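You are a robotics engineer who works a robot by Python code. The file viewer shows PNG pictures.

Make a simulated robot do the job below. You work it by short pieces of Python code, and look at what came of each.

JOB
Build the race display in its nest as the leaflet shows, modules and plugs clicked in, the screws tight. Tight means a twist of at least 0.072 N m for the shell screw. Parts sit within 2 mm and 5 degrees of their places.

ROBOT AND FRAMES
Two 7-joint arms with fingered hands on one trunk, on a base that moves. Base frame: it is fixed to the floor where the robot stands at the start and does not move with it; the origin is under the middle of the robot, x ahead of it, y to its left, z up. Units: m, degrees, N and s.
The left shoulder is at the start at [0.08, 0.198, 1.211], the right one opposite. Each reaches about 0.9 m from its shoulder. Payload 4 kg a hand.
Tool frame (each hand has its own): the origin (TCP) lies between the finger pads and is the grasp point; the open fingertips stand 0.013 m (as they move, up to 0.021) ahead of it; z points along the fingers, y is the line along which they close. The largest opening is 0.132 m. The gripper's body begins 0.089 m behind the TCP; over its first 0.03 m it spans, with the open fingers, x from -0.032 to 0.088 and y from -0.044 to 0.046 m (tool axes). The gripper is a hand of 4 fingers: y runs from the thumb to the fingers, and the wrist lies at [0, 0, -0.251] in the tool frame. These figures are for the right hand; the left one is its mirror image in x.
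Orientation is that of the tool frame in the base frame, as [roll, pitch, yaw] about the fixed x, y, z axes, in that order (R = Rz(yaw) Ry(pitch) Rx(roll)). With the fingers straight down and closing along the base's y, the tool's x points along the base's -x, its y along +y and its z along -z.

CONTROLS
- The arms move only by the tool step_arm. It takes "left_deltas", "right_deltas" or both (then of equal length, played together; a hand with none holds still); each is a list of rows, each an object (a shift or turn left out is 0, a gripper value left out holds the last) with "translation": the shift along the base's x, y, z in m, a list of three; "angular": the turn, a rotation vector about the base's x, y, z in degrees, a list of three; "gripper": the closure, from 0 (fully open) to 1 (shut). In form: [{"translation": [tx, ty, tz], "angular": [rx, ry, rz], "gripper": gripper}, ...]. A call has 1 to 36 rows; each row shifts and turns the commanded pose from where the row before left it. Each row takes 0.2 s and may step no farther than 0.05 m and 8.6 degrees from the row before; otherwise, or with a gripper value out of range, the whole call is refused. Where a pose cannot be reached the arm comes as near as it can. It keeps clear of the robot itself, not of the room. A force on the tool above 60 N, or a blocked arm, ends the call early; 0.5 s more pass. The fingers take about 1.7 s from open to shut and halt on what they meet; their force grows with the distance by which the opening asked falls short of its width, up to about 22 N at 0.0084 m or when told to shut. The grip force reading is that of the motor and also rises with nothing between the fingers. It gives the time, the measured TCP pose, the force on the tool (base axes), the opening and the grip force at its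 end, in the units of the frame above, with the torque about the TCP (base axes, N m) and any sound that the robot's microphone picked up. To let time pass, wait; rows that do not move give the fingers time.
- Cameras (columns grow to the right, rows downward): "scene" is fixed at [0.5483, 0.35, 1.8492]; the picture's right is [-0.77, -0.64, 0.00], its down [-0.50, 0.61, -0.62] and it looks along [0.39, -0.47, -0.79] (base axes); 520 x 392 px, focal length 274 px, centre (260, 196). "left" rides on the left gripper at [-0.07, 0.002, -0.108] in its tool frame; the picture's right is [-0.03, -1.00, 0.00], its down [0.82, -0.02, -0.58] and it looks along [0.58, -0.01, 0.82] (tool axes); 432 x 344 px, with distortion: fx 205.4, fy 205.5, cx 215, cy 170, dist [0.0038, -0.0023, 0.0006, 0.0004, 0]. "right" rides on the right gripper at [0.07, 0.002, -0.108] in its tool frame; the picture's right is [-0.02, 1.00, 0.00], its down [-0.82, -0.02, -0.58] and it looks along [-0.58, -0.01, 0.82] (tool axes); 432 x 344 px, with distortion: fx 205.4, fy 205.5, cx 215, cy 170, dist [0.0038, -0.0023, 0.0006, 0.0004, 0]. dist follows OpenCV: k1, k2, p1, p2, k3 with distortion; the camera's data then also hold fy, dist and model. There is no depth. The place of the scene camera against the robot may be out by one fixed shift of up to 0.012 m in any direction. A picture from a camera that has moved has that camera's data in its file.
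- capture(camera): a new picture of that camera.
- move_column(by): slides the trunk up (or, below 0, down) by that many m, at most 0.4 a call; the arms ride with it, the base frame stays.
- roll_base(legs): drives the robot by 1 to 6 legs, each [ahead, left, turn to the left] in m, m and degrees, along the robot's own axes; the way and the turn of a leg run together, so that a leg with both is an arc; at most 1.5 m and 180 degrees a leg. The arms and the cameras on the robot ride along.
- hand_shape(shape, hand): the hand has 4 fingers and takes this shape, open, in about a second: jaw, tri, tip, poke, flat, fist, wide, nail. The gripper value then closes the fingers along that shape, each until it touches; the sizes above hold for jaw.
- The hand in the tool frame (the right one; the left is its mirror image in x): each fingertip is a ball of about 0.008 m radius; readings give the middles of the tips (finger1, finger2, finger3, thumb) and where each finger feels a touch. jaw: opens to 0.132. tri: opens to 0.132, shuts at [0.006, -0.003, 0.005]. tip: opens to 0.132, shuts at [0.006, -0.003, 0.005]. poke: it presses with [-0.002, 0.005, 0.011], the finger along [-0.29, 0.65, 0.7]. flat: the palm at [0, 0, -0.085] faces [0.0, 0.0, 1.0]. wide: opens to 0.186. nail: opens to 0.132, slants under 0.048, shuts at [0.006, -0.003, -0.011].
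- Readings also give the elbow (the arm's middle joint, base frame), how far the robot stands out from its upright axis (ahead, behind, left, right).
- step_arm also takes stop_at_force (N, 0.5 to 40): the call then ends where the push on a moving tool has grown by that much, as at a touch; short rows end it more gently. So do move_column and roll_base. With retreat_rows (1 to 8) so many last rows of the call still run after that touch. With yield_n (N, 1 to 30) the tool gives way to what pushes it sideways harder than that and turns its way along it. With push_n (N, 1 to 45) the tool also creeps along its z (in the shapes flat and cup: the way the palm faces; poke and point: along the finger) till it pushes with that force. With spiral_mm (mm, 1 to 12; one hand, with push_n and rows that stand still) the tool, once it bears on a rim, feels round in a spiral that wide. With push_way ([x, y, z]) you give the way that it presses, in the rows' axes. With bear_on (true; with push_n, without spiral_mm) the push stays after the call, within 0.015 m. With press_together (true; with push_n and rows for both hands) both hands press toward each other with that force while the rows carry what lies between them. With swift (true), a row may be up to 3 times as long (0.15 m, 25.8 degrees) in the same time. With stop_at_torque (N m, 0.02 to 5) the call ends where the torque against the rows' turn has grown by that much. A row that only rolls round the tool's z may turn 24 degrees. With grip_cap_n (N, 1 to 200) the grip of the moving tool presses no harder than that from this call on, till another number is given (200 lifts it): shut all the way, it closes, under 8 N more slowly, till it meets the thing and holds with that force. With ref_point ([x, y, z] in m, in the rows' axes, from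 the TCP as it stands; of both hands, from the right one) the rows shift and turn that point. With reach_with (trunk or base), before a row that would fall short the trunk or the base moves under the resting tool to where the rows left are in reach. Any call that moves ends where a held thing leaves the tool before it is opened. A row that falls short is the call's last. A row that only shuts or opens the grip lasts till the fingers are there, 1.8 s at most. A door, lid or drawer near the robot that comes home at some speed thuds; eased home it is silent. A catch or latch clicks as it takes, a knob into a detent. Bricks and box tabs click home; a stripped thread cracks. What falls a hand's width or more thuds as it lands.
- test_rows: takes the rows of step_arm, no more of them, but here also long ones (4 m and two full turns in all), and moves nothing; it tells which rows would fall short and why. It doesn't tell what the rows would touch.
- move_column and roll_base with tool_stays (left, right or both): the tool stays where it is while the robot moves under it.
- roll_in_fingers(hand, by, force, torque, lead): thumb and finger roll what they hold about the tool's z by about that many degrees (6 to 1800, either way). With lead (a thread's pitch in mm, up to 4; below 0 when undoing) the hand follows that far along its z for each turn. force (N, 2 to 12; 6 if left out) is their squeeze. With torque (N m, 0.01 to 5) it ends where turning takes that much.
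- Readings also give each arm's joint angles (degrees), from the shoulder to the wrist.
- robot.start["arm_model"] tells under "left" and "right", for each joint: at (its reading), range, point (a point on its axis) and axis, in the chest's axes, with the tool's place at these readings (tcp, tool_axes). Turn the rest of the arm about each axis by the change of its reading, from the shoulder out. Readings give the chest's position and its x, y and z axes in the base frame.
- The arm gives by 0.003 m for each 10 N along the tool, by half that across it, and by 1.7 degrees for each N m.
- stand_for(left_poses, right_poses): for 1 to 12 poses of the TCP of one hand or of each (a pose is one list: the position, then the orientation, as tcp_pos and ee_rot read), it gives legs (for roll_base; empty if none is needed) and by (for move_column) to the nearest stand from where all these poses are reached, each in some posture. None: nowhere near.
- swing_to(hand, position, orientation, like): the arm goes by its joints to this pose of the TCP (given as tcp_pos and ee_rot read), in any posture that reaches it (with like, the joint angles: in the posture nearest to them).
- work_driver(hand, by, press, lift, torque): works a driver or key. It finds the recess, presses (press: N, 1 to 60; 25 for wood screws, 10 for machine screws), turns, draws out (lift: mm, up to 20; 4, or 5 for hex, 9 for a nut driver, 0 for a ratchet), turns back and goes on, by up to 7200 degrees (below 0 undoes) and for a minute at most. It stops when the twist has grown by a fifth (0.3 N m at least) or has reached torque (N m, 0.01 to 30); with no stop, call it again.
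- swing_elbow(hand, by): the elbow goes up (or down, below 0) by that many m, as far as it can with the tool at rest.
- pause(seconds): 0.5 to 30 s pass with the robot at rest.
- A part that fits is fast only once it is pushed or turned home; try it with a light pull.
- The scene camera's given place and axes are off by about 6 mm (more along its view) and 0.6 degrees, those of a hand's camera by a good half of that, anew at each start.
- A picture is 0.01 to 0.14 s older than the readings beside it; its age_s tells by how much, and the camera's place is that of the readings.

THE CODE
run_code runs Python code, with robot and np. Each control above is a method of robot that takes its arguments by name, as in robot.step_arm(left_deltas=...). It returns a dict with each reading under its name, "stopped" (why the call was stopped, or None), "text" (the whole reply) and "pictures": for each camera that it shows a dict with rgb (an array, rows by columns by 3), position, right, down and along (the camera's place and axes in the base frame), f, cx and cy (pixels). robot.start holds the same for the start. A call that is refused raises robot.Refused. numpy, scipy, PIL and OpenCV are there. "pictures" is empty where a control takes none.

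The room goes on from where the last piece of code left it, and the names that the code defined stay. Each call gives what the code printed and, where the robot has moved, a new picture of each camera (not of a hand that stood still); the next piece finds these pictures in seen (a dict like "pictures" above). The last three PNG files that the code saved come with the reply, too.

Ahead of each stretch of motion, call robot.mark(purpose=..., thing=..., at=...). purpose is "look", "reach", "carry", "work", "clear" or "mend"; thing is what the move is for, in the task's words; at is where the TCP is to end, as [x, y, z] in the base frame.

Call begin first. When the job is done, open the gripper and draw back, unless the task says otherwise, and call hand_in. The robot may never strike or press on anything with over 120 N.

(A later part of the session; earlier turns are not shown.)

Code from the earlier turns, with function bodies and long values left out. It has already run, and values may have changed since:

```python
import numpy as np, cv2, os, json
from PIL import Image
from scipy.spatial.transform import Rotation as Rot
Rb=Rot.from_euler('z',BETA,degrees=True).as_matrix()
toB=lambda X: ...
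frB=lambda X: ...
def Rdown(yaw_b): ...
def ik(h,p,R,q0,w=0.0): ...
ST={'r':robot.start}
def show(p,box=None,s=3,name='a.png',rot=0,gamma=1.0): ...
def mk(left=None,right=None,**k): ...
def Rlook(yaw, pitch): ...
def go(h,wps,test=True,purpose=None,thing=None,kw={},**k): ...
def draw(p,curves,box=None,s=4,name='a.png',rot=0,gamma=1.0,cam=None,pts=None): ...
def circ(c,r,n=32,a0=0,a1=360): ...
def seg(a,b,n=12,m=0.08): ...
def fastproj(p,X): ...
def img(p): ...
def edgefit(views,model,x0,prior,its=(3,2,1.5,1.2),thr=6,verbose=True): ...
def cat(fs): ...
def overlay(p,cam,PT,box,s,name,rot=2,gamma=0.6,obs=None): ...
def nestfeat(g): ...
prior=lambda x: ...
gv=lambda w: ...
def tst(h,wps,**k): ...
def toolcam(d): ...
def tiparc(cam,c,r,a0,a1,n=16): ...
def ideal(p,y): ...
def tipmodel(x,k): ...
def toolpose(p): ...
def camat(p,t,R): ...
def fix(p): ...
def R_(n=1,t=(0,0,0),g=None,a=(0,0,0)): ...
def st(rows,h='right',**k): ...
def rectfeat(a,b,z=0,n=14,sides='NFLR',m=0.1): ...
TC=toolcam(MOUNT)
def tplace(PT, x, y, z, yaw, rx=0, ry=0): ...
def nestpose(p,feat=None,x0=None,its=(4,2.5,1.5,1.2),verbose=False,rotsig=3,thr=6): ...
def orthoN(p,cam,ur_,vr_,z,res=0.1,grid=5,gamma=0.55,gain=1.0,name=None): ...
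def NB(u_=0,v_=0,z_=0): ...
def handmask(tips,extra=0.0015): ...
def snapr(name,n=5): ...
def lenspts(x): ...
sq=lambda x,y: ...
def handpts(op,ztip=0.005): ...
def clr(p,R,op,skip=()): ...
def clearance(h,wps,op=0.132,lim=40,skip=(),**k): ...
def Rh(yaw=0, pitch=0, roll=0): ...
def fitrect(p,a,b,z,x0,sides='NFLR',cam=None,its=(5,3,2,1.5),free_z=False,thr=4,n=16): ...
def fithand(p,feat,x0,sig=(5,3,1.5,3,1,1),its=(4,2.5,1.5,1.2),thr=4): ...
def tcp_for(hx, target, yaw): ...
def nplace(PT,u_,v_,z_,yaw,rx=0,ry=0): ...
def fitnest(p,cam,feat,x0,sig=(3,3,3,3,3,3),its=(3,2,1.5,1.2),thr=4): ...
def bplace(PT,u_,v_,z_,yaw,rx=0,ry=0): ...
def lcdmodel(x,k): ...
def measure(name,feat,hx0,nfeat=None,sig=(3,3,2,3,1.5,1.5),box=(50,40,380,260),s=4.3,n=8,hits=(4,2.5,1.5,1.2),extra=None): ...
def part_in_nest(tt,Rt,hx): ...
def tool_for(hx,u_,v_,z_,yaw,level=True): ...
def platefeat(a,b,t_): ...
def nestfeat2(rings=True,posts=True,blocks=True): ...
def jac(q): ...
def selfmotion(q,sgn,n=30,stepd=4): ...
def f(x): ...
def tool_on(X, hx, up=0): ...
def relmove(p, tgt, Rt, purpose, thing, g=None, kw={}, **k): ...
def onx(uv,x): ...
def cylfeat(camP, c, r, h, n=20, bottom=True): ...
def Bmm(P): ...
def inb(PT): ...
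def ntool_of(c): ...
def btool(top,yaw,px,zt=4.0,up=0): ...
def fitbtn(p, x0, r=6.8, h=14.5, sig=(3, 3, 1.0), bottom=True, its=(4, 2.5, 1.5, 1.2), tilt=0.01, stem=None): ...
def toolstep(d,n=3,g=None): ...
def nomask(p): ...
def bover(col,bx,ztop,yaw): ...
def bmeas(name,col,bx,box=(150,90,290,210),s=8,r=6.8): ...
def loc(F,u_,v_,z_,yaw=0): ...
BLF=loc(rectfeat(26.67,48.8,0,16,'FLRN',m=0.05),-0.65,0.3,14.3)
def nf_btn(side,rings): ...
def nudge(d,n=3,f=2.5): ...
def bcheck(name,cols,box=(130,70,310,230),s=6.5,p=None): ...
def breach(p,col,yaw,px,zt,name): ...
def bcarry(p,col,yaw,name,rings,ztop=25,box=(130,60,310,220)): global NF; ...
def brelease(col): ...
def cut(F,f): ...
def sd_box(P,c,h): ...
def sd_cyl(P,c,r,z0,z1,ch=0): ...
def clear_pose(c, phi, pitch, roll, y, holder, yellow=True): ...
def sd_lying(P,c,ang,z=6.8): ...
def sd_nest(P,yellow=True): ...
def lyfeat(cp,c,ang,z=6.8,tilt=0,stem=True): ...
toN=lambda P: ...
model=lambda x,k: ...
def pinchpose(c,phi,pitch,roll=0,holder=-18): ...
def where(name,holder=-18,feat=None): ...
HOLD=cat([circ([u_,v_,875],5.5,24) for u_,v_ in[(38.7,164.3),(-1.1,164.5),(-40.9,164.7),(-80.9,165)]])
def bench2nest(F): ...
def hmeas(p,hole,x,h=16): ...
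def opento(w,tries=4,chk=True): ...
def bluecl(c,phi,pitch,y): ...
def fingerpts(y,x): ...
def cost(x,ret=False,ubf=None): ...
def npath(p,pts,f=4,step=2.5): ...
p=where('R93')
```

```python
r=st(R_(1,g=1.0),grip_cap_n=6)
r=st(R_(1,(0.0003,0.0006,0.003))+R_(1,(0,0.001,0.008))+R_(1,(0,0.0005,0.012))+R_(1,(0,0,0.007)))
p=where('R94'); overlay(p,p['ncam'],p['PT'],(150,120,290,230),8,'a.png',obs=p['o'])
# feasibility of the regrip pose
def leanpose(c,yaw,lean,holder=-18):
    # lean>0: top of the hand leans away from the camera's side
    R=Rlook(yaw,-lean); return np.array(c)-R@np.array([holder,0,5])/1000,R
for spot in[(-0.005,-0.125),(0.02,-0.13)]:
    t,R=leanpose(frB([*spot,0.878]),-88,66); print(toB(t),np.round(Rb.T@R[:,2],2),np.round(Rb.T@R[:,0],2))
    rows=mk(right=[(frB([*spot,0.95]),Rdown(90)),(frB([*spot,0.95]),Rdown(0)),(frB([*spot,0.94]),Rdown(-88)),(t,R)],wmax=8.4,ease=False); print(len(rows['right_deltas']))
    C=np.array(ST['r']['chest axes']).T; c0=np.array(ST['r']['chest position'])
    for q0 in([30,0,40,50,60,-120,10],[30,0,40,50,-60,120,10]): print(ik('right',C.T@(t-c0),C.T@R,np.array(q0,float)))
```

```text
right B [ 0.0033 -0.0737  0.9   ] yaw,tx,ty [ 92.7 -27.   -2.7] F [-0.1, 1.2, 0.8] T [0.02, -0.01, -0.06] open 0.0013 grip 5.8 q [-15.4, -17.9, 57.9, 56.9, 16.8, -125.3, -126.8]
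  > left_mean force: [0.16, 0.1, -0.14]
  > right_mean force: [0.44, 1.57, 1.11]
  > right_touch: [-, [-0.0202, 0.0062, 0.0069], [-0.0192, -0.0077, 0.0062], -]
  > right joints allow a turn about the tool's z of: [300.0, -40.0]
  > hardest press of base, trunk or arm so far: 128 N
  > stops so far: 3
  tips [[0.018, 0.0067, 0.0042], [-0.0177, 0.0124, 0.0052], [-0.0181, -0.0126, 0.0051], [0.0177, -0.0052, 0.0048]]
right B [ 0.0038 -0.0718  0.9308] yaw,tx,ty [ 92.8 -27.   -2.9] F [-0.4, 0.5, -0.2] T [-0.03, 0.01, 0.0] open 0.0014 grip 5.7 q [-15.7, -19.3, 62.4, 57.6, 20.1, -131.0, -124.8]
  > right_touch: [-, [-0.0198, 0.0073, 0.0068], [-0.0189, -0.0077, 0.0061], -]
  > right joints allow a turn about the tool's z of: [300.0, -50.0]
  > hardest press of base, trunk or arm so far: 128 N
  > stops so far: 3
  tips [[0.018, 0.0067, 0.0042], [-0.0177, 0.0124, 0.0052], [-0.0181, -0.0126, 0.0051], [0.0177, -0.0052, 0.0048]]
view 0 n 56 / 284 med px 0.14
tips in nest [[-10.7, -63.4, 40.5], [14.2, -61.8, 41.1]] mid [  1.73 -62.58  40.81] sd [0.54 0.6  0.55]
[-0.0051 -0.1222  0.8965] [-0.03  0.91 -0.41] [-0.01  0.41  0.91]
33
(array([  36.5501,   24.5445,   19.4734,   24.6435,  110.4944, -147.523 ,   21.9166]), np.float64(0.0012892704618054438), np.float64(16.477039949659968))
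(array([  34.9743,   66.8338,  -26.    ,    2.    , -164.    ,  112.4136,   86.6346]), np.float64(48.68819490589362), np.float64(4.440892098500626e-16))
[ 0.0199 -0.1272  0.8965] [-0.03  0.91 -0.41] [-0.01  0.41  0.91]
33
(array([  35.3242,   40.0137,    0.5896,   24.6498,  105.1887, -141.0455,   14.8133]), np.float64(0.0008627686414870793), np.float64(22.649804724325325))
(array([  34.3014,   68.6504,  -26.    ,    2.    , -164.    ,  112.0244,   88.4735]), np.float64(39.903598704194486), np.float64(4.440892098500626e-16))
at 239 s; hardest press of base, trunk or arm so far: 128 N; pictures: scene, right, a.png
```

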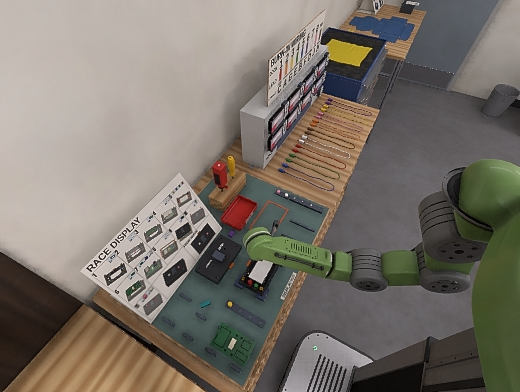

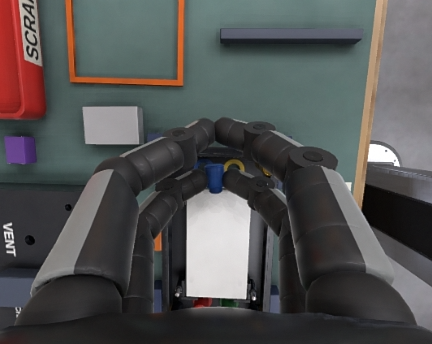

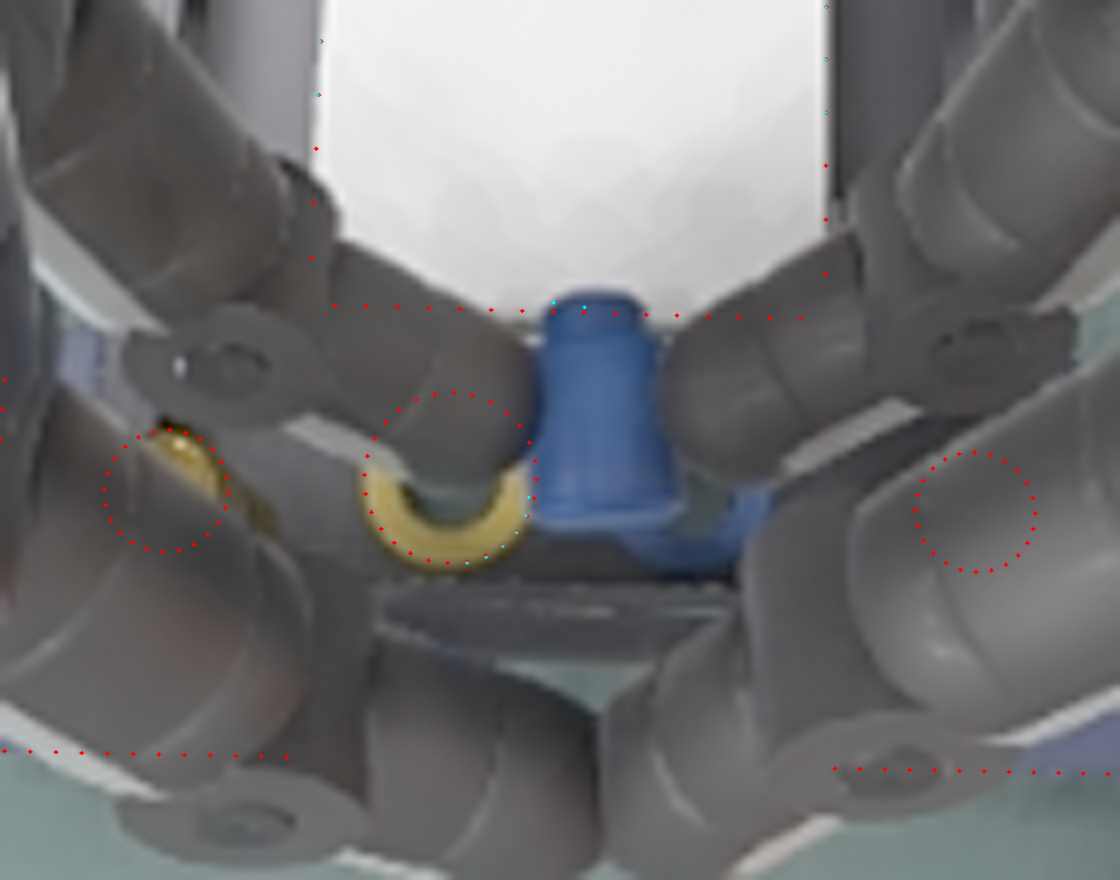

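```python
t0,R0=p['ntool']; off=R0@np.array([-18,0,5])/1000
t=frB([0.005,-0.135,0.8845])-off
r=go('right',[(t0+0.55*(t-t0)*[1,1,0]+[0,0,0.004],R0),(t+[0,0,0.015],R0),(t,R0)],purpose='mend',thing='fallen blue button',start=(t0,R0),smooth=0.02)
r=st(R_(4,(0,0,-0.0016)),stop_at_force=1.5)
opento(0.022)
p=snapr('R95',6); show(p,(150,120,290,230),8,'a.png',rot=2,gamma=0.7)
```

```text
right B [ 0.0053 -0.1505  0.8953] yaw,tx,ty [ 92.8 -27.   -2.9] F [0.3, -0.2, 0.5] T [-0.01, 0.0, 0.03] open 0.0013 grip 6.1 q [-4.1, -19.8, 56.2, 59.6, 11.6, -116.3, -141.7]
  > right_touch: [-, [-0.0192, 0.0072, 0.0072], [-0.0195, -0.0071, 0.0061], -]
  > right joints allow a turn about the tool's z of: [310.0, -30.0]
  > hardest press of base, trunk or arm so far: 128 N
  > stops so far: 3
STOPPED: stopped in row 4 (right hand): the force on the tool changed by as much as was asked; the commanded pose now lies on the row's line, as far along as the tool got
right B [ 0.0064 -0.1496  0.8926] yaw,tx,ty [ 92.8 -27.   -2.8] F [-0.2, -0.1, 0.2] T [-0.02, 0.02, 0.01] open 0.0014 grip 6.4 q [-4.3, -19.6, 55.9, 59.3, 11.4, -115.9, -141.5]
  > right_touch: [-, [-0.0193, 0.0075, 0.0067], [-0.0189, -0.0071, 0.0054], -]
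  > right joints allow a turn about the tool's z of: [310.0, -30.0]
  > hardest press of base, trunk or arm so far: 128 N
  > stops so far: 3
  > stopped in row 4 (right hand): the force on the tool changed by as much as was asked; the commanded pose now lies on the row's line, as far along as the tool got
  tips [[0.018, 0.0067, 0.0042], [-0.0177, 0.0124, 0.0052], [-0.0181, -0.0126, 0.0051], [0.0177, -0.0052, 0.0048]]
pairs open 22.2 23.1 touch None
at 243 s; hardest press of base, trunk or arm so far: 128 N; pictures: scene, right, a.png
```

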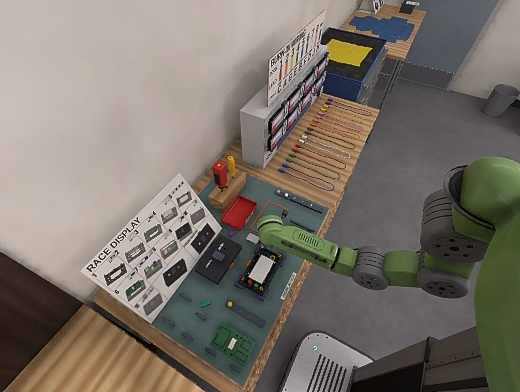

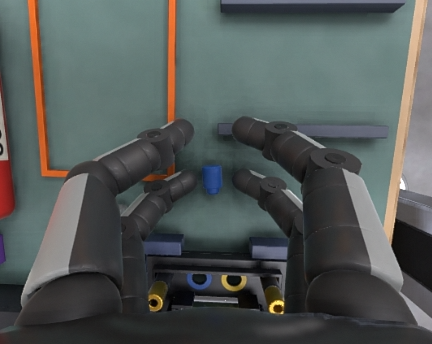

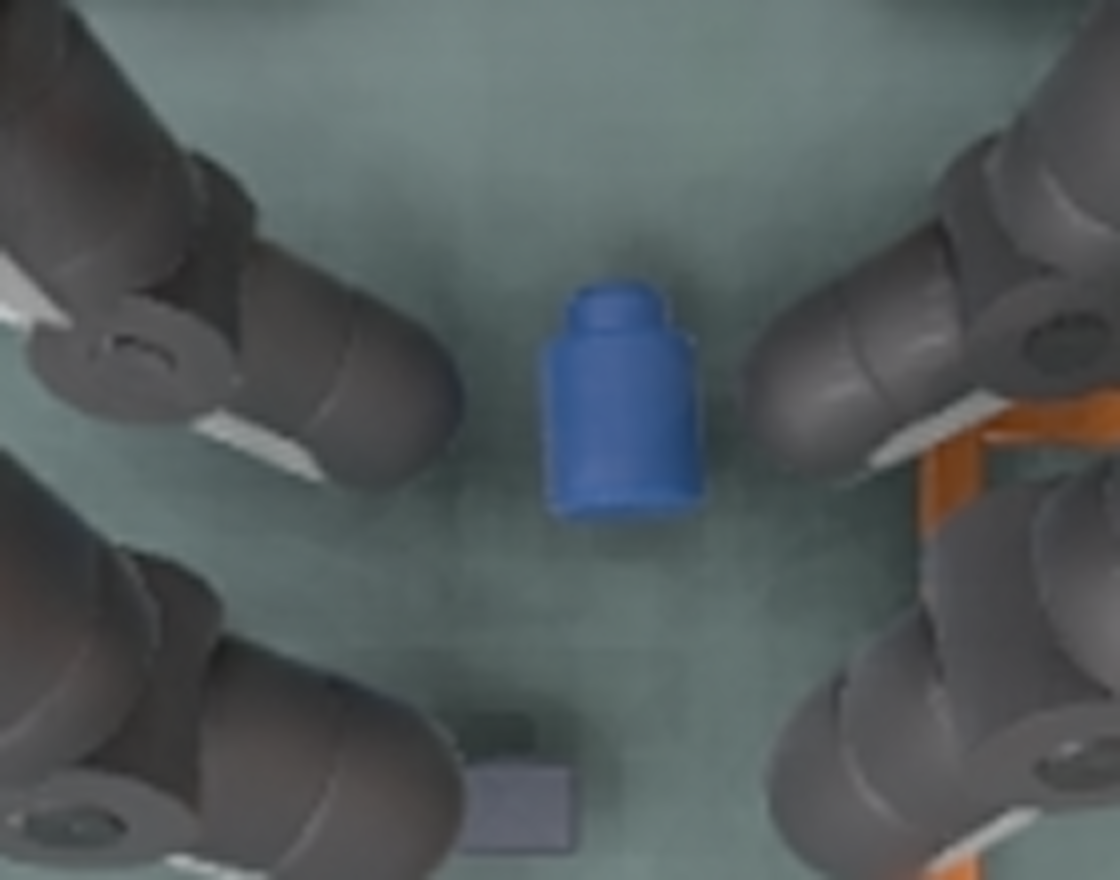

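```python
def lyfeat(cp,c,ang,z=6.8,tilt=0):
    a=np.array([np.cos(np.radians(ang))*np.cos(np.radians(tilt)),np.sin(np.radians(ang))*np.cos(np.radians(tilt)),np.sin(np.radians(tilt))]); C=np.r_[c,z]
    zz=-a; xx=np.cross([0,0,1.],zz); xx/=np.linalg.norm(xx); M=np.c_[xx,np.cross(zz,xx),zz]; top=C+zz*7.25
    cl=M.T@(cp-top); d=np.degrees(np.arctan2(cl[1],cl[0])); da=np.degrees(np.arccos(6.8/np.hypot(*cl[:2]))); F=[]
    for s_ in(-1,1):
        e=np.radians(d+s_*da); q=6.8*np.array([np.cos(e),np.sin(e),0]); F.append(seg(q-[0,0,1],q-[0,0,13.5],10,0.05))
    F+=[circ([0,0,-0.4],6.4,12,d+da+10,d+350-da) if cl[2]>0 else circ([0,0,-0.2],6.4,12,d-da+15,d+da-15),circ([0,0,-19.2],4.3,6,d-45,d+45)]
    F=cat(F); return F[0]@M.T+top,F[1]@M.T
def fitlying(p,x0,c=None,zs=0.3):
    c=c or fix(p); model=lambda x,k:inb(lyfeat(Bmm(c['position']),x[:2],x[2],x[3])); x0=np.array(x0,float)
    x,sd,obs=edgefit([(p,lambda x:c)],model,x0,lambda x:(x-x0)/np.array([4,4,10,zs]),its=(5,3,2,1.5),thr=5); print(x.round(2),sd.round(2))
    uv=fastproj(c,model(x,0)[0]).mean(0).astype(int); overlay(p,c,model(x,0),(uv[0]-60,uv[1]-45,uv[0]+60,uv[1]+45),9,'a.png',gamma=0.7,obs=obs[0]); return x
p=snapr('R95',6); LB=fitlying(p,[7,-138,92,876.5])
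pin=frB([(LB[0]+0.0)/1000,(LB[1]-2.8)/1000,0.8785])
t,R=leanpose(pin,LB[2]-180,66); tp=t-R[:,2]*0.012+[0,0,0.014]
t0,R0=toolpose(p)
w=[(t0+[0,0,0.02],R0,gv(0.024)),(frB([0.035,-0.14,0.945]),Rdown(60)),(frB([0.04,-0.135,0.95]),Rdown(-20)),(frB([0.03,-0.135,0.945]),Rlook(LB[2]-180,-25)),(tp,R)]
rows=mk(right=w,start=(t0,R0),wmax=8.2); print(len(rows['right_deltas'])); print(robot.test_rows(**rows)['text'] if len(rows['right_deltas'])<=36 else '')
```

```text
view 0 n 38 / 38 med px 0.16
[   6.74 -138.43   94.01  876.49] [0.11 0.17 1.53 0.3 ]
31
every row is in reach
right fingertips at the last pose, as now bent (base frame): [[0.861, -0.098, 0.931], [0.865, -0.112, 0.898], [0.828, -0.122, 0.898], [0.825, -0.108, 0.931]]
at 243 s; hardest press of base, trunk or arm so far: 128 N; pictures: scene, a.png
```

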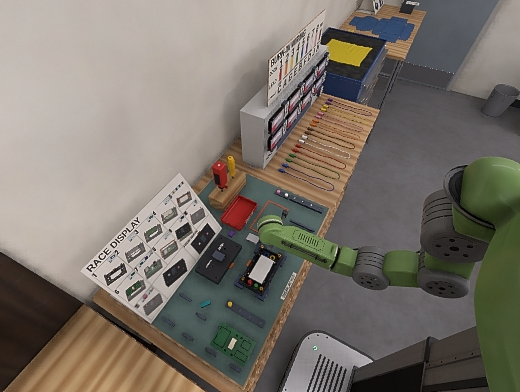

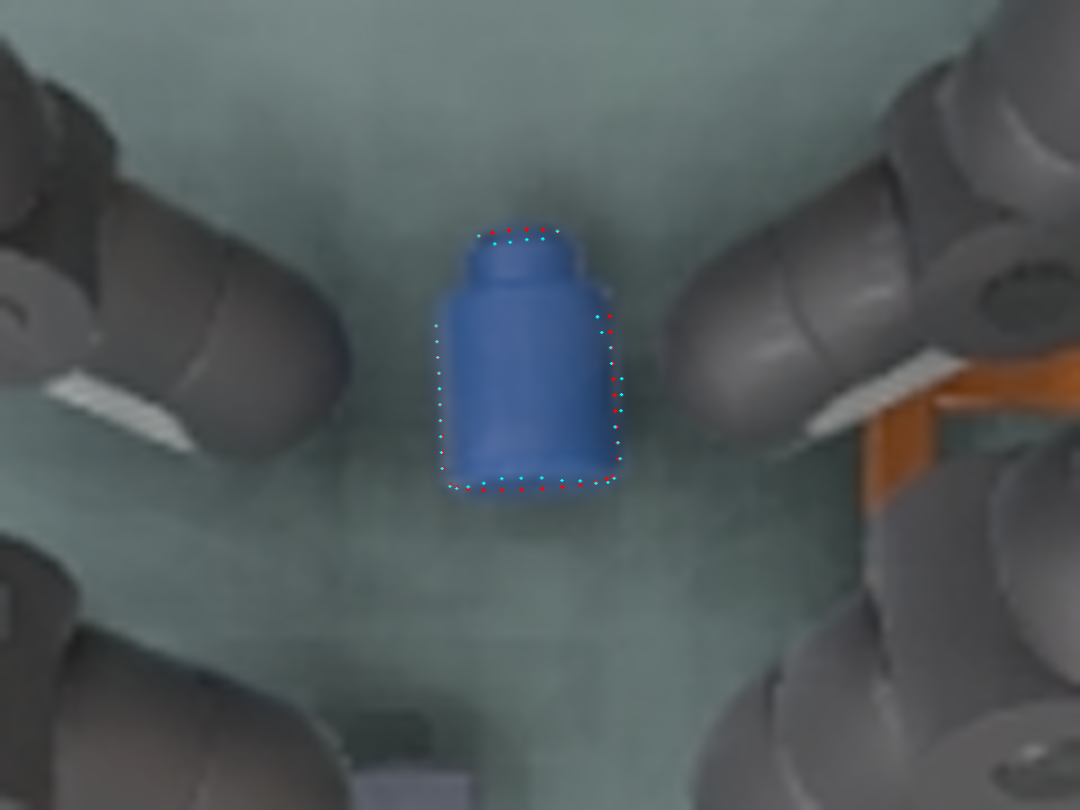

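```python
r=go('right',w,purpose='mend',thing='fallen blue button',start=(t0,R0),wmax=8.2)
p=snapr('R96',8); LB2=fitlying(p,LB)
tt,Rt=toolpose(p); print('B mid',Bmm(tt+Rt@np.array([-0.018,0,0.005])).round(1))
```

```text
right B [ 0.0084 -0.1485  0.9163] yaw,tx,ty [-79.4  65.4  10.1] F [-0.2, 0.4, -0.8] T [-0.01, -0.03, 0.0] open 0.0245 grip 0.1 q [37.4, 39.6, 18.3, 2.4, 99.9, -140.0, 7.5]
  > right joints allow a turn about the tool's z of: [160.0, -200.0]
  > hardest press of base, trunk or arm so far: 128 N
  > stops so far: 3
view 0 n 38 / 38 med px 0.12
[   7.28 -136.43   95.27  876.48] [0.12 0.24 1.83 0.3 ]
B mid [   9.  -151.2  898.9]
at 251 s; hardest press of base, trunk or arm so far: 128 N; pictures: scene, right, a.png
```

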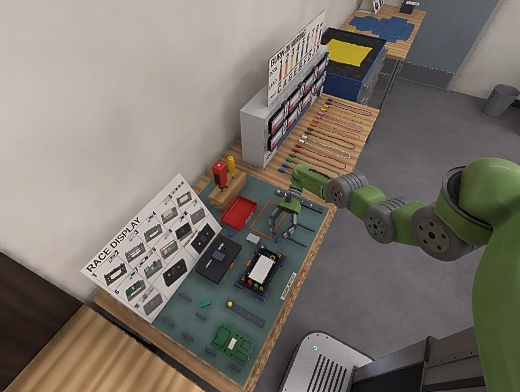

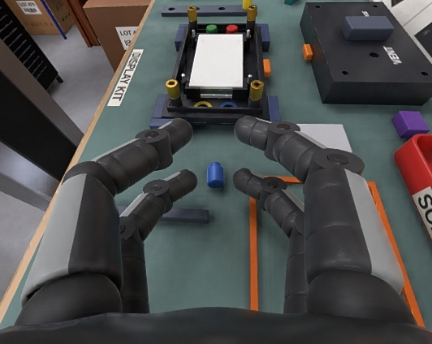

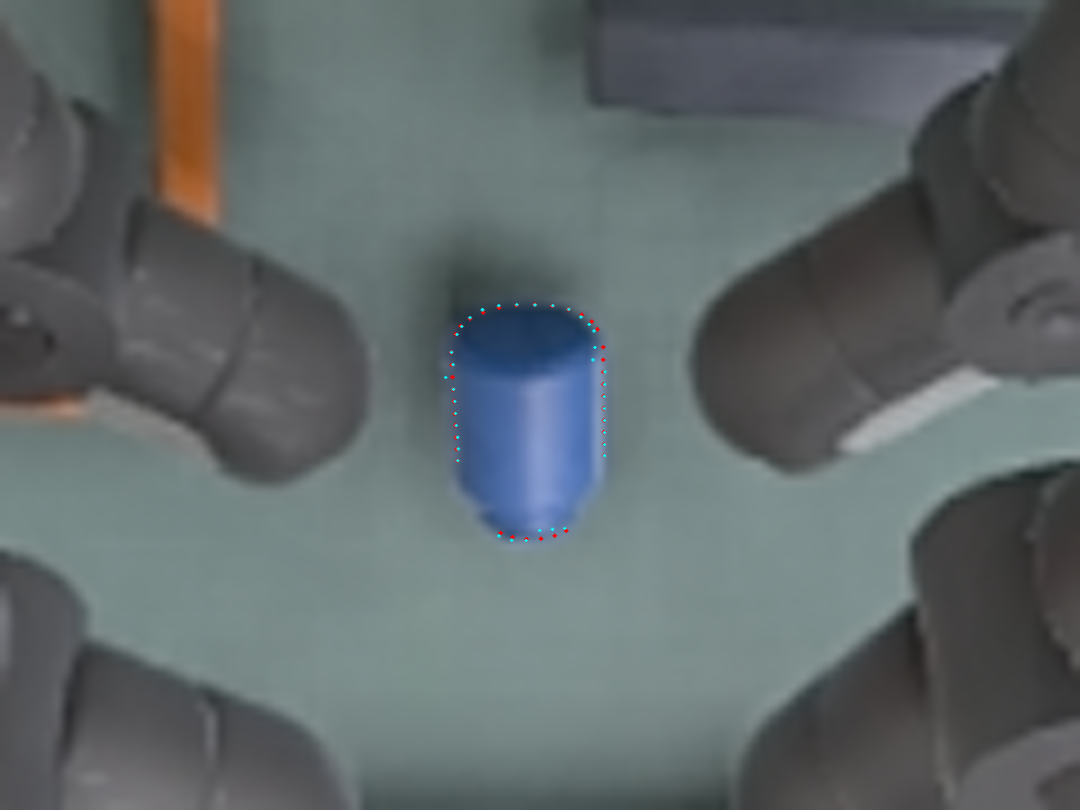

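```python
d=np.array([-1.5,11.5,-17.5])/1000
rows=R_(1,d*0.25)+R_(1,d*0.4)+R_(1,d*0.25)+R_(1,d*0.1)
print(robot.test_rows(right_deltas=rows+R_(2,(0,0,-0.002)))['text'])
r=st(rows)
r=st(R_(3,(0,0,-0.0012)),stop_at_force=1.5)
p=snapr('R97',8); LB3=fitlying(p,LB2)
tt,Rt=toolpose(p); print('B mid',Bmm(tt+Rt@np.array([-0.018,0,0.005])).round(1))
```

```text
every row is in reach
right fingertips at the last pose, as now bent (base frame): [[0.859, -0.087, 0.91], [0.861, -0.101, 0.877], [0.824, -0.111, 0.877], [0.82, -0.097, 0.91]]
right B [ 0.0064 -0.1361  0.8991] yaw,tx,ty [-79.4  65.4  10.1] F [0.3, -1.0, -0.3] T [0.0, 0.01, -0.01] open 0.0245 grip 0.1 q [36.4, 36.8, 17.1, 6.9, 100.4, -139.5, 8.1]
  > right joints allow a turn about the tool's z of: [170.0, -190.0]
  > hardest press of base, trunk or arm so far: 128 N
  > stops so far: 3
  tips [[0.0181, 0.0197, 0.0056], [-0.0184, 0.0189, 0.0054], [-0.0177, -0.0202, 0.0054], [0.0181, -0.0201, 0.0046]]
STOPPED: stopped in row 3 (right hand): the force on the tool changed by as much as was asked; the commanded pose now lies on the row's line, as far along as the tool got
right B [ 0.0051 -0.1371  0.8956] yaw,tx,ty [-79.2  65.4  10.4] F [-0.6, 0.5, 0.0] T [-0.01, 0.05, 0.01] open 0.0245 grip 0.0 q [36.4, 38.5, 13.8, 8.2, 99.8, -139.0, 7.5]
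  > right_touch: [-, -, [-0.0264, -0.0373, -0.0168], -]
  > right joints allow a turn about the tool's z of: [170.0, -190.0]
  > hardest press of base, trunk or arm so far: 128 N
  > stops so far: 3
  > stopped in row 3 (right hand): the force on the tool changed by as much as was asked; the commanded pose now lies on the row's line, as far along as the tool got
  tips [[0.0181, 0.0197, 0.0056], [-0.0184, 0.0189, 0.0054], [-0.0177, -0.0202, 0.0054], [0.0181, -0.0201, 0.0046]]
view 0 n 38 / 38 med px 0.14
[   6.89 -137.88   92.14  876.46] [0.1  0.21 1.48 0.29]
B mid [   6.4 -140.5  878. ]
at 253 s; hardest press of base, trunk or arm so far: 128 N; pictures: scene, right, a.png
```

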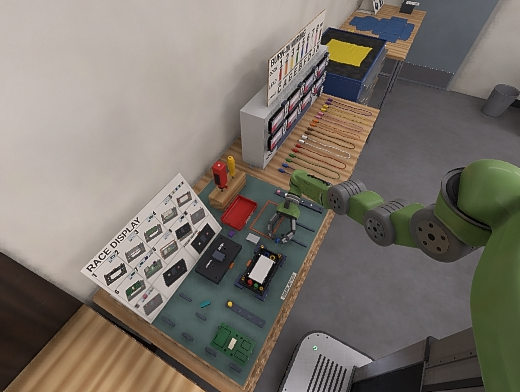

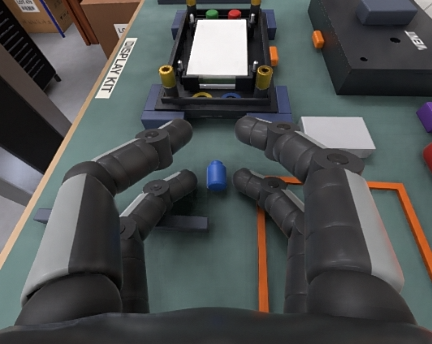

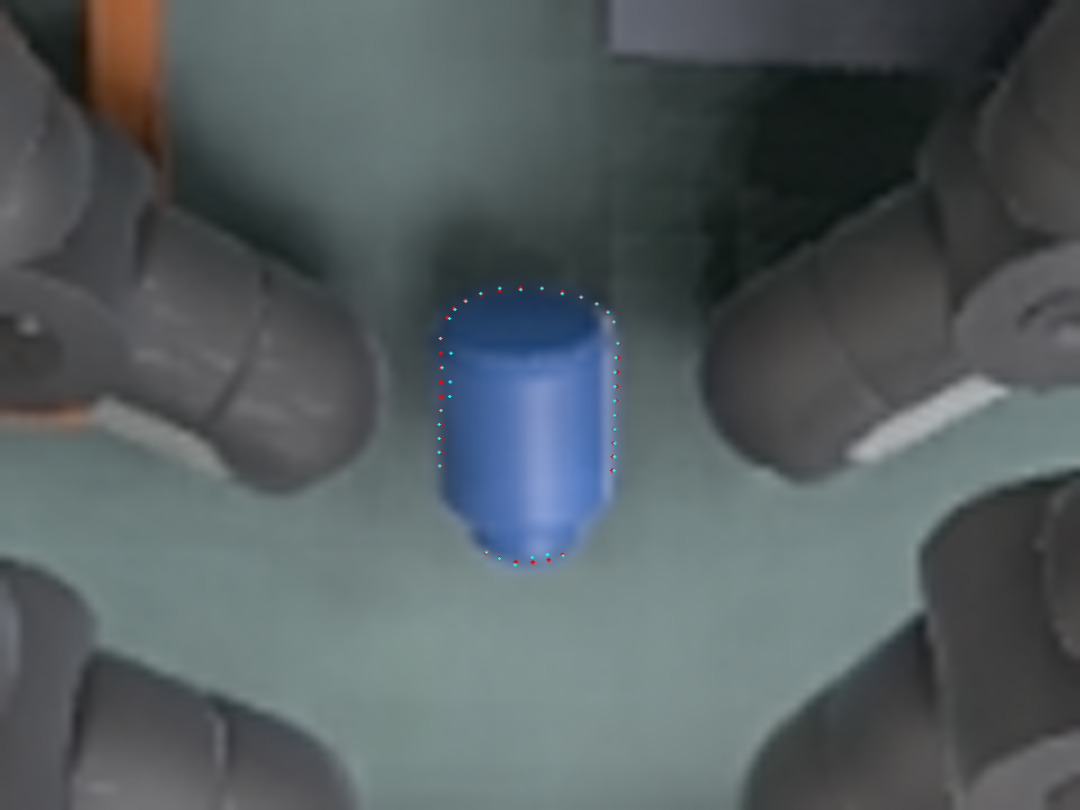

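```python
r=st(R_(1,g=1.0),grip_cap_n=7)
t0,R0=toolpose(p); Bm=np.array([-0.018,0,0.005]); c0=t0+R0@Bm
yawB=-86
def Bpose(c,lean,yaw=yawB): return leanpose(c,yaw,lean)
w=[Bpose(c0+[0,0,0.02],66),Bpose(frB([0.02,-0.125,0.93]),45),Bpose(frB([0.02,-0.03,0.945]),15),Bpose(frB([0.0,0.13,0.94]),-9),Bpose(frB([-0.0011,0.1615,0.915]),-9),Bpose(frB([-0.0011,0.1615,0.899]),-9)]
r=go('right',w,purpose='mend',thing='fallen blue button (stood up in the holder)',start=(t0,R0),wmax=7.5,smooth=0.02)
p=snapr('R98',8)
x,sd,PT,o=fitbtn(nomask(p),[-16.2,0,0.8,0,24],tilt=4,sig=(2,2,1.0)); print(x,sd); p['bx']=x
overlay(p,TC,PT,(150,110,290,230),8,'a.png',gamma=0.7,obs=o)
```

```text
right B [ 0.0052 -0.137   0.8956] yaw,tx,ty [-79.2  65.3  10.3] F [0.8, 0.1, 1.0] T [0.01, 0.0, 0.0] open 0.0041 grip 6.4 q [36.4, 38.5, 13.8, 8.2, 99.9, -139.0, 7.4]
  > left_mean force: [0.22, -0.22, 0.03]
  > right_mean force: [0.34, 0.15, 1.07]
  > right_touch: [-, [-0.0189, 0.008, 0.0059], [-0.0183, -0.0061, 0.0054], -]
  > right joints allow a turn about the tool's z of: [170.0, -190.0]
  > hardest press of base, trunk or arm so far: 128 N
  > stops so far: 3
  tips [[0.0177, 0.006, 0.0042], [-0.0187, 0.0124, 0.0049], [-0.0182, -0.0129, 0.0048], [0.0178, -0.0057, 0.0043]]
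right B [-0.0039  0.1783  0.8998] yaw,tx,ty [-85.8  -8.5  -1.1] F [0.6, 0.6, -0.4] T [0.06, 0.02, -0.01] open 0.0038 grip 7.1 q [-36.7, -0.6, 61.2, 32.7, 33.4, -120.3, 73.0]
  > right_touch: [-, [-0.0192, 0.0067, 0.005], [-0.0191, -0.0049, 0.0052], -]
  > right joints allow a turn about the tool's z of: [100.0, -250.0]
  > hardest press of base, trunk or arm so far: 128 N
  > stops so far: 3
view 0 n 20 / 44 med px 0.34
[-15.6812   0.399    1.0924   1.8413  23.7971] [0.7608 0.4196 0.8526 3.11   3.7096]
at 259 s; hardest press of base, trunk or arm so far: 128 N; pictures: scene, right, a.png
```

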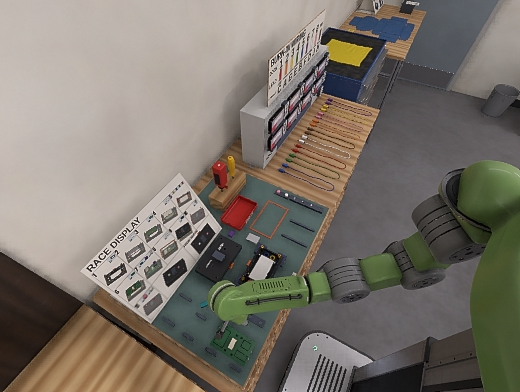

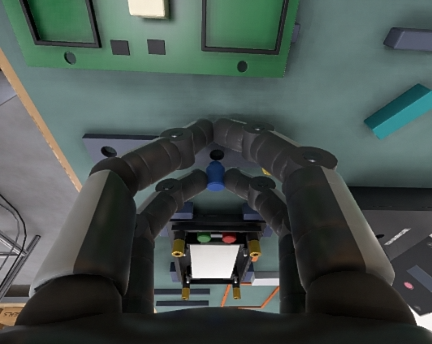

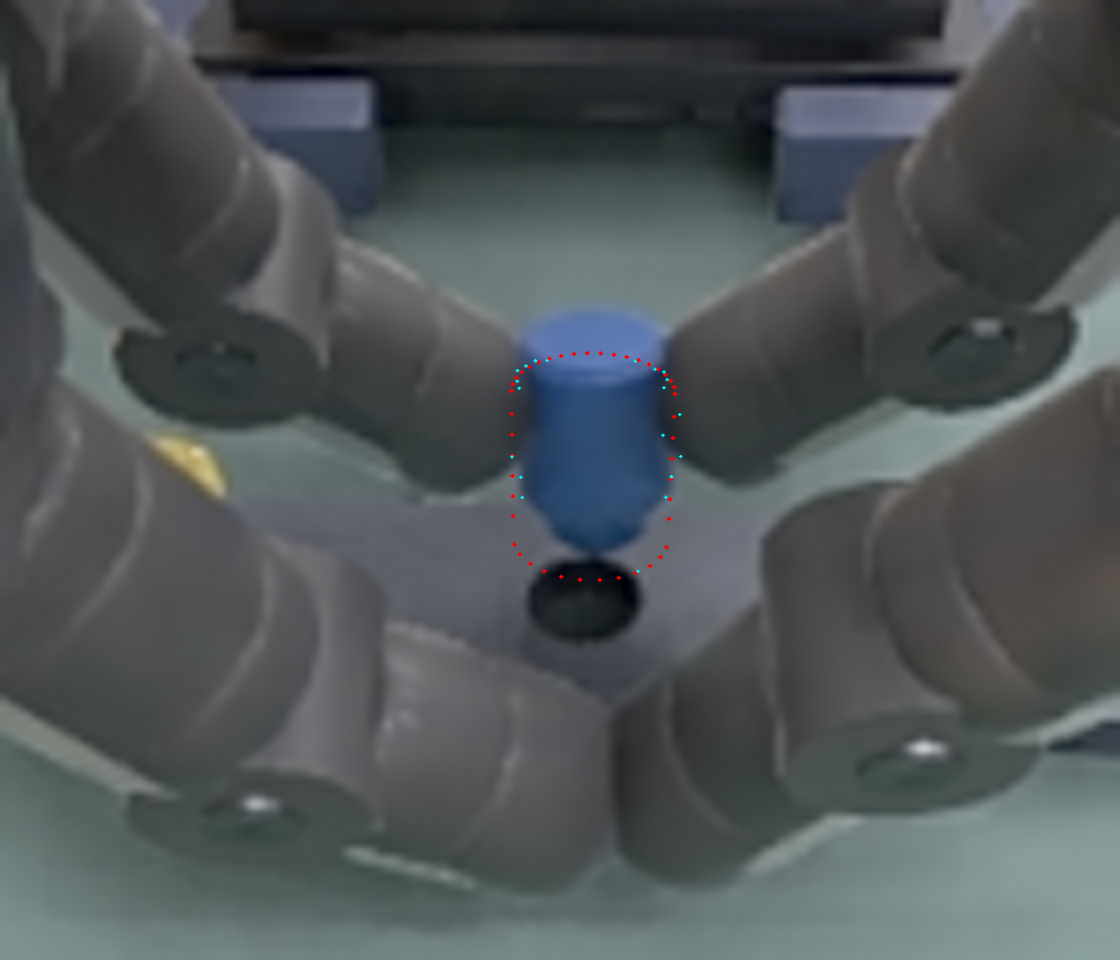

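```python
def fitbtn2(p,x0,sig=(2,2,0.7),tilt=3,its=(3,2,1.5,1.2)):
    def model(x,k):
        M=np.diag([-1.,1,-1])@Rot.from_euler('xyz',[x[3],x[4],0],degrees=True).as_matrix(); cp=M.T@(TC['position']*1000-x[:3])
        d=np.degrees(np.arctan2(cp[1],cp[0]))
        F=cat([circ([0,0,-0.4],6.5,16,d+100,d+260),circ([0,0,-0.3],6.2,10,d-50,d+50),circ([0,0,-19.2],4.3,10,d-60,d+60),circ([0,0,-14.3],6.7,4,d+50,d+80),circ([0,0,-14.3],6.7,4,d-80,d-50)])
        return tplace(F,x[0],x[1],x[2],0,x[3],x[4])
    x0=np.array(x0,float)
    x,sd,obs=edgefit([(nomask(p),lambda x:TC)],model,x0,lambda x:(x-x0)/np.r_[sig,tilt,tilt],its=its,thr=4)
    return x,sd,model(x,0),obs[0]
x,sd,PT,o=fitbtn2(p,[-20.8,0,0.9,0,24]); print(x,sd); p['bx']=x
NFH=cat([nestfeat2(rings=False),BLF,bench2nest(HOLD)])
def hmeas2(p,hole,x,h=18):
    m=p['mask'].astype(np.uint8); mm=np.zeros_like(m); cv2.fillPoly(mm,[cv2.convexHull(np.round(fastproj(TC,PT[0])).astype(np.int32))],1); mm=cv2.dilate(mm,np.ones((3,3),np.uint8))
    c,xx,sd2,o,NP=nestpose(dict(p,mask=(m|mm)>0),NFH,verbose=True); p['ncam']=c; tt,Rt=p['ntool']=ntool_of(c)
    M=np.diag([-1.,1,-1])@Rot.from_euler('xyz',[x[3],x[4],0],degrees=True).as_matrix()
    top=Bmm(tt+Rt@(x[:3]/1000)); foot=Bmm(tt+Rt@((x[:3]+M@[0,0,-h])/1000)); print('top',top.round(2),'foot',foot.round(2),'err',(foot[:2]-hole).round(2),sd2[:3].round(2),xx.round(1))
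    p['err']=foot[:2]-hole; p['top']=top; p['foot']=foot
    box=(150,110,290,230); a=overlay(p,c,NP,box,8,None,obs=o); b=overlay(p,TC,PT,box,8,None)
    Image.fromarray(np.where(np.abs(b.astype(int)-draw(p,[],box,8,None,2,0.6)).sum(2,keepdims=True)>0,b,a)).save('a.png'); return p
p=hmeas2(p,np.array([-1.1,164.5]),x)
```

```text
view 0 n 43 / 44 med px 0.19
[-21.08    -0.4453   0.9367   3.0825  23.3605] [0.4814 0.2388 0.5787 1.2313 1.2116]
view 0 n 208 / 352 med px 0.29
top [ -2.18 159.16 902.34] foot [ -1.44 163.75 884.95] err [-0.34 -0.75] [0.39 0.34 0.46] [-0.5  1.1  0.1 -3.8  2.1  1.3]
at 259 s; hardest press of base, trunk or arm so far: 128 N; pictures: a.png
```

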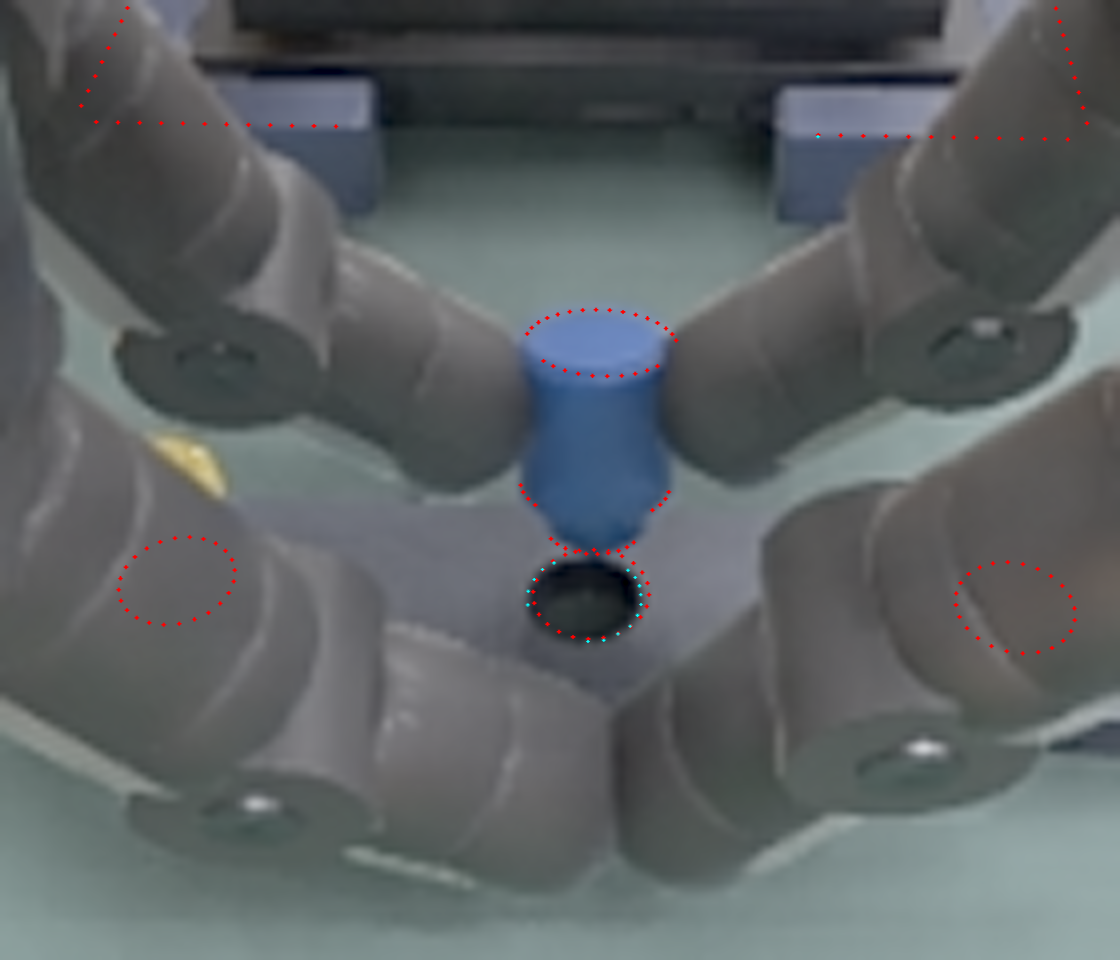

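```python
rows=R_(1,(0.0005,0.0005,-0.002))+R_(1,(0.0003,0.0004,-0.003))+R_(1,(0,0,-0.0025))+R_(4,(0.00003,0.0002,-0.0012))
r=st(rows,stop_at_force=1.8)
p=snapr('R99',8); x,sd,PT,o=fitbtn2(p,x,its=(2,1.5)); print(x); p['bx']=x
p=hmeas2(p,np.array([-0.7,164.7]),x)
```

```text
STOPPED: stopped in row 6 (right hand): the force on the tool changed by as much as was asked; the commanded pose now lies on the row's line, as far along as the tool got
right B [-0.0031  0.1803  0.8918] yaw,tx,ty [-85.8  -8.5  -1.1] F [-0.3, 0.4, -0.3] T [-0.02, 0.0, 0.02] open 0.0038 grip 7.2 q [-36.7, 0.3, 59.5, 32.3, 32.4, -118.6, 72.2]
  > right_touch: [-, [-0.019, 0.0074, 0.0045], [-0.0185, -0.0064, 0.0053], -]
  > right joints allow a turn about the tool's z of: [100.0, -250.0]
  > hardest press of base, trunk or arm so far: 128 N
  > stops so far: 3
  > stopped in row 6 (right hand): the force on the tool changed by as much as was asked; the commanded pose now lies on the row's line, as far along as the tool got
  tips [[0.0177, 0.006, 0.0042], [-0.0187, 0.0124, 0.0049], [-0.0182, -0.0129, 0.0048], [0.0178, -0.0057, 0.0043]]
view 0 n 42 / 44 med px 0.12
[-21.1199  -0.5372   1.0612   3.7251  22.8478]
view 0 n 165 / 352 med px 0.29
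top [ -0.3  159.11 894.45] foot [  0.66 163.55 877.03] err [ 1.36 -1.15] [0.47 0.4  0.5 ] [ 1.1 -0.1 -0.2 -3.1  0.9 -0.8]
at 261 s; hardest press of base, trunk or arm so far: 128 N; pictures: scene, right, a.png
```

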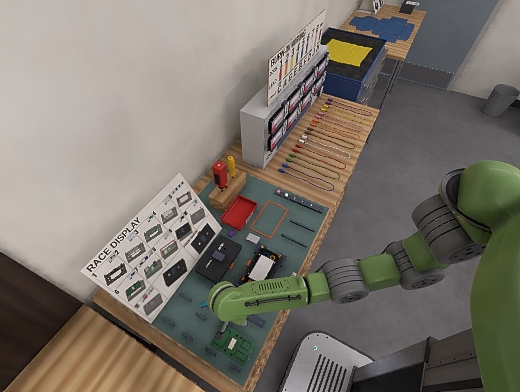

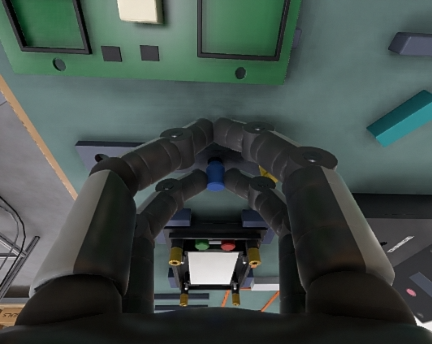

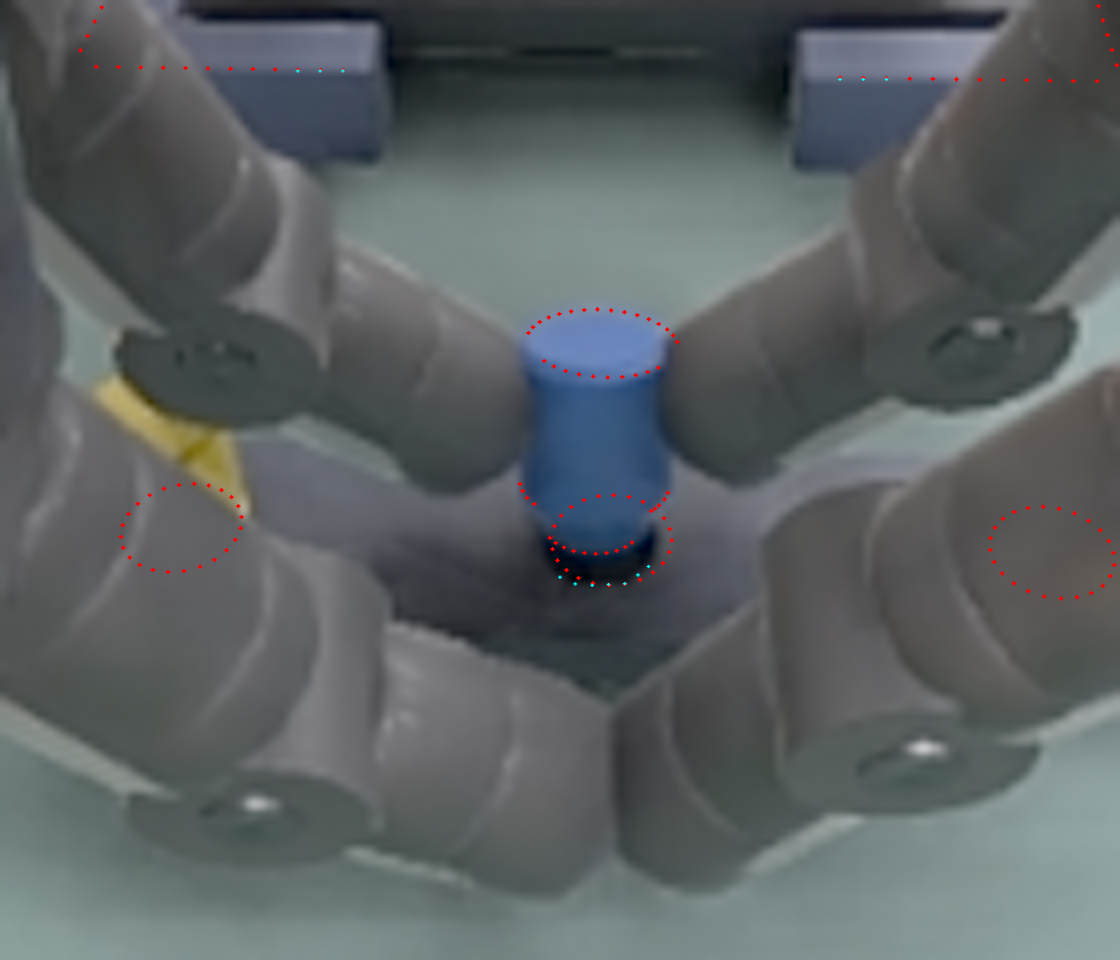

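```python
rows=R_(1,(-0.0003,0.0009,0.0003))+R_(1,(-0.0001,0.0006,0.0))+R_(5,(0.00003,0.00015,-0.001))
r=st(rows,stop_at_force=2.2)
p=snapr('R100',8); x,sd,PT,o=fitbtn2(p,x,its=(2,1.5)); print(x); p['bx']=x
p=hmeas2(p,np.array([-0.2,164.7]),x)
```

```text
right B [-0.0026  0.1843  0.8886] yaw,tx,ty [-85.8  -8.7  -1.1] F [-0.1, -0.3, 1.2] T [-0.02, 0.0, -0.02] open 0.0038 grip 7.0 q [-37.0, 1.3, 58.5, 31.8, 32.0, -117.8, 72.1]
  > right_touch: [-, [-0.0186, 0.0072, 0.004], [-0.0184, -0.007, 0.0057], -]
  > right joints allow a turn about the tool's z of: [100.0, -250.0]
  > hardest press of base, trunk or arm so far: 128 N
  > stops so far: 3
  tips [[0.0177, 0.006, 0.0042], [-0.0189, 0.0121, 0.0042], [-0.0182, -0.0129, 0.0048], [0.0178, -0.0057, 0.0043]]
view 0 n 33 / 44 med px 0.26
[-21.0817  -0.8457   0.933    4.6146  19.5044]
view 0 n 159 / 352 med px 0.24
top [ -0.36 163.62 891.21] foot [  0.97 167.05 873.59] err [1.17 2.35] [0.48 0.64 0.45] [ 0.8  0.5  0.  -1.2  1.1 -1. ]
at 262 s; hardest press of base, trunk or arm so far: 128 N; pictures: scene, right, a.png
```

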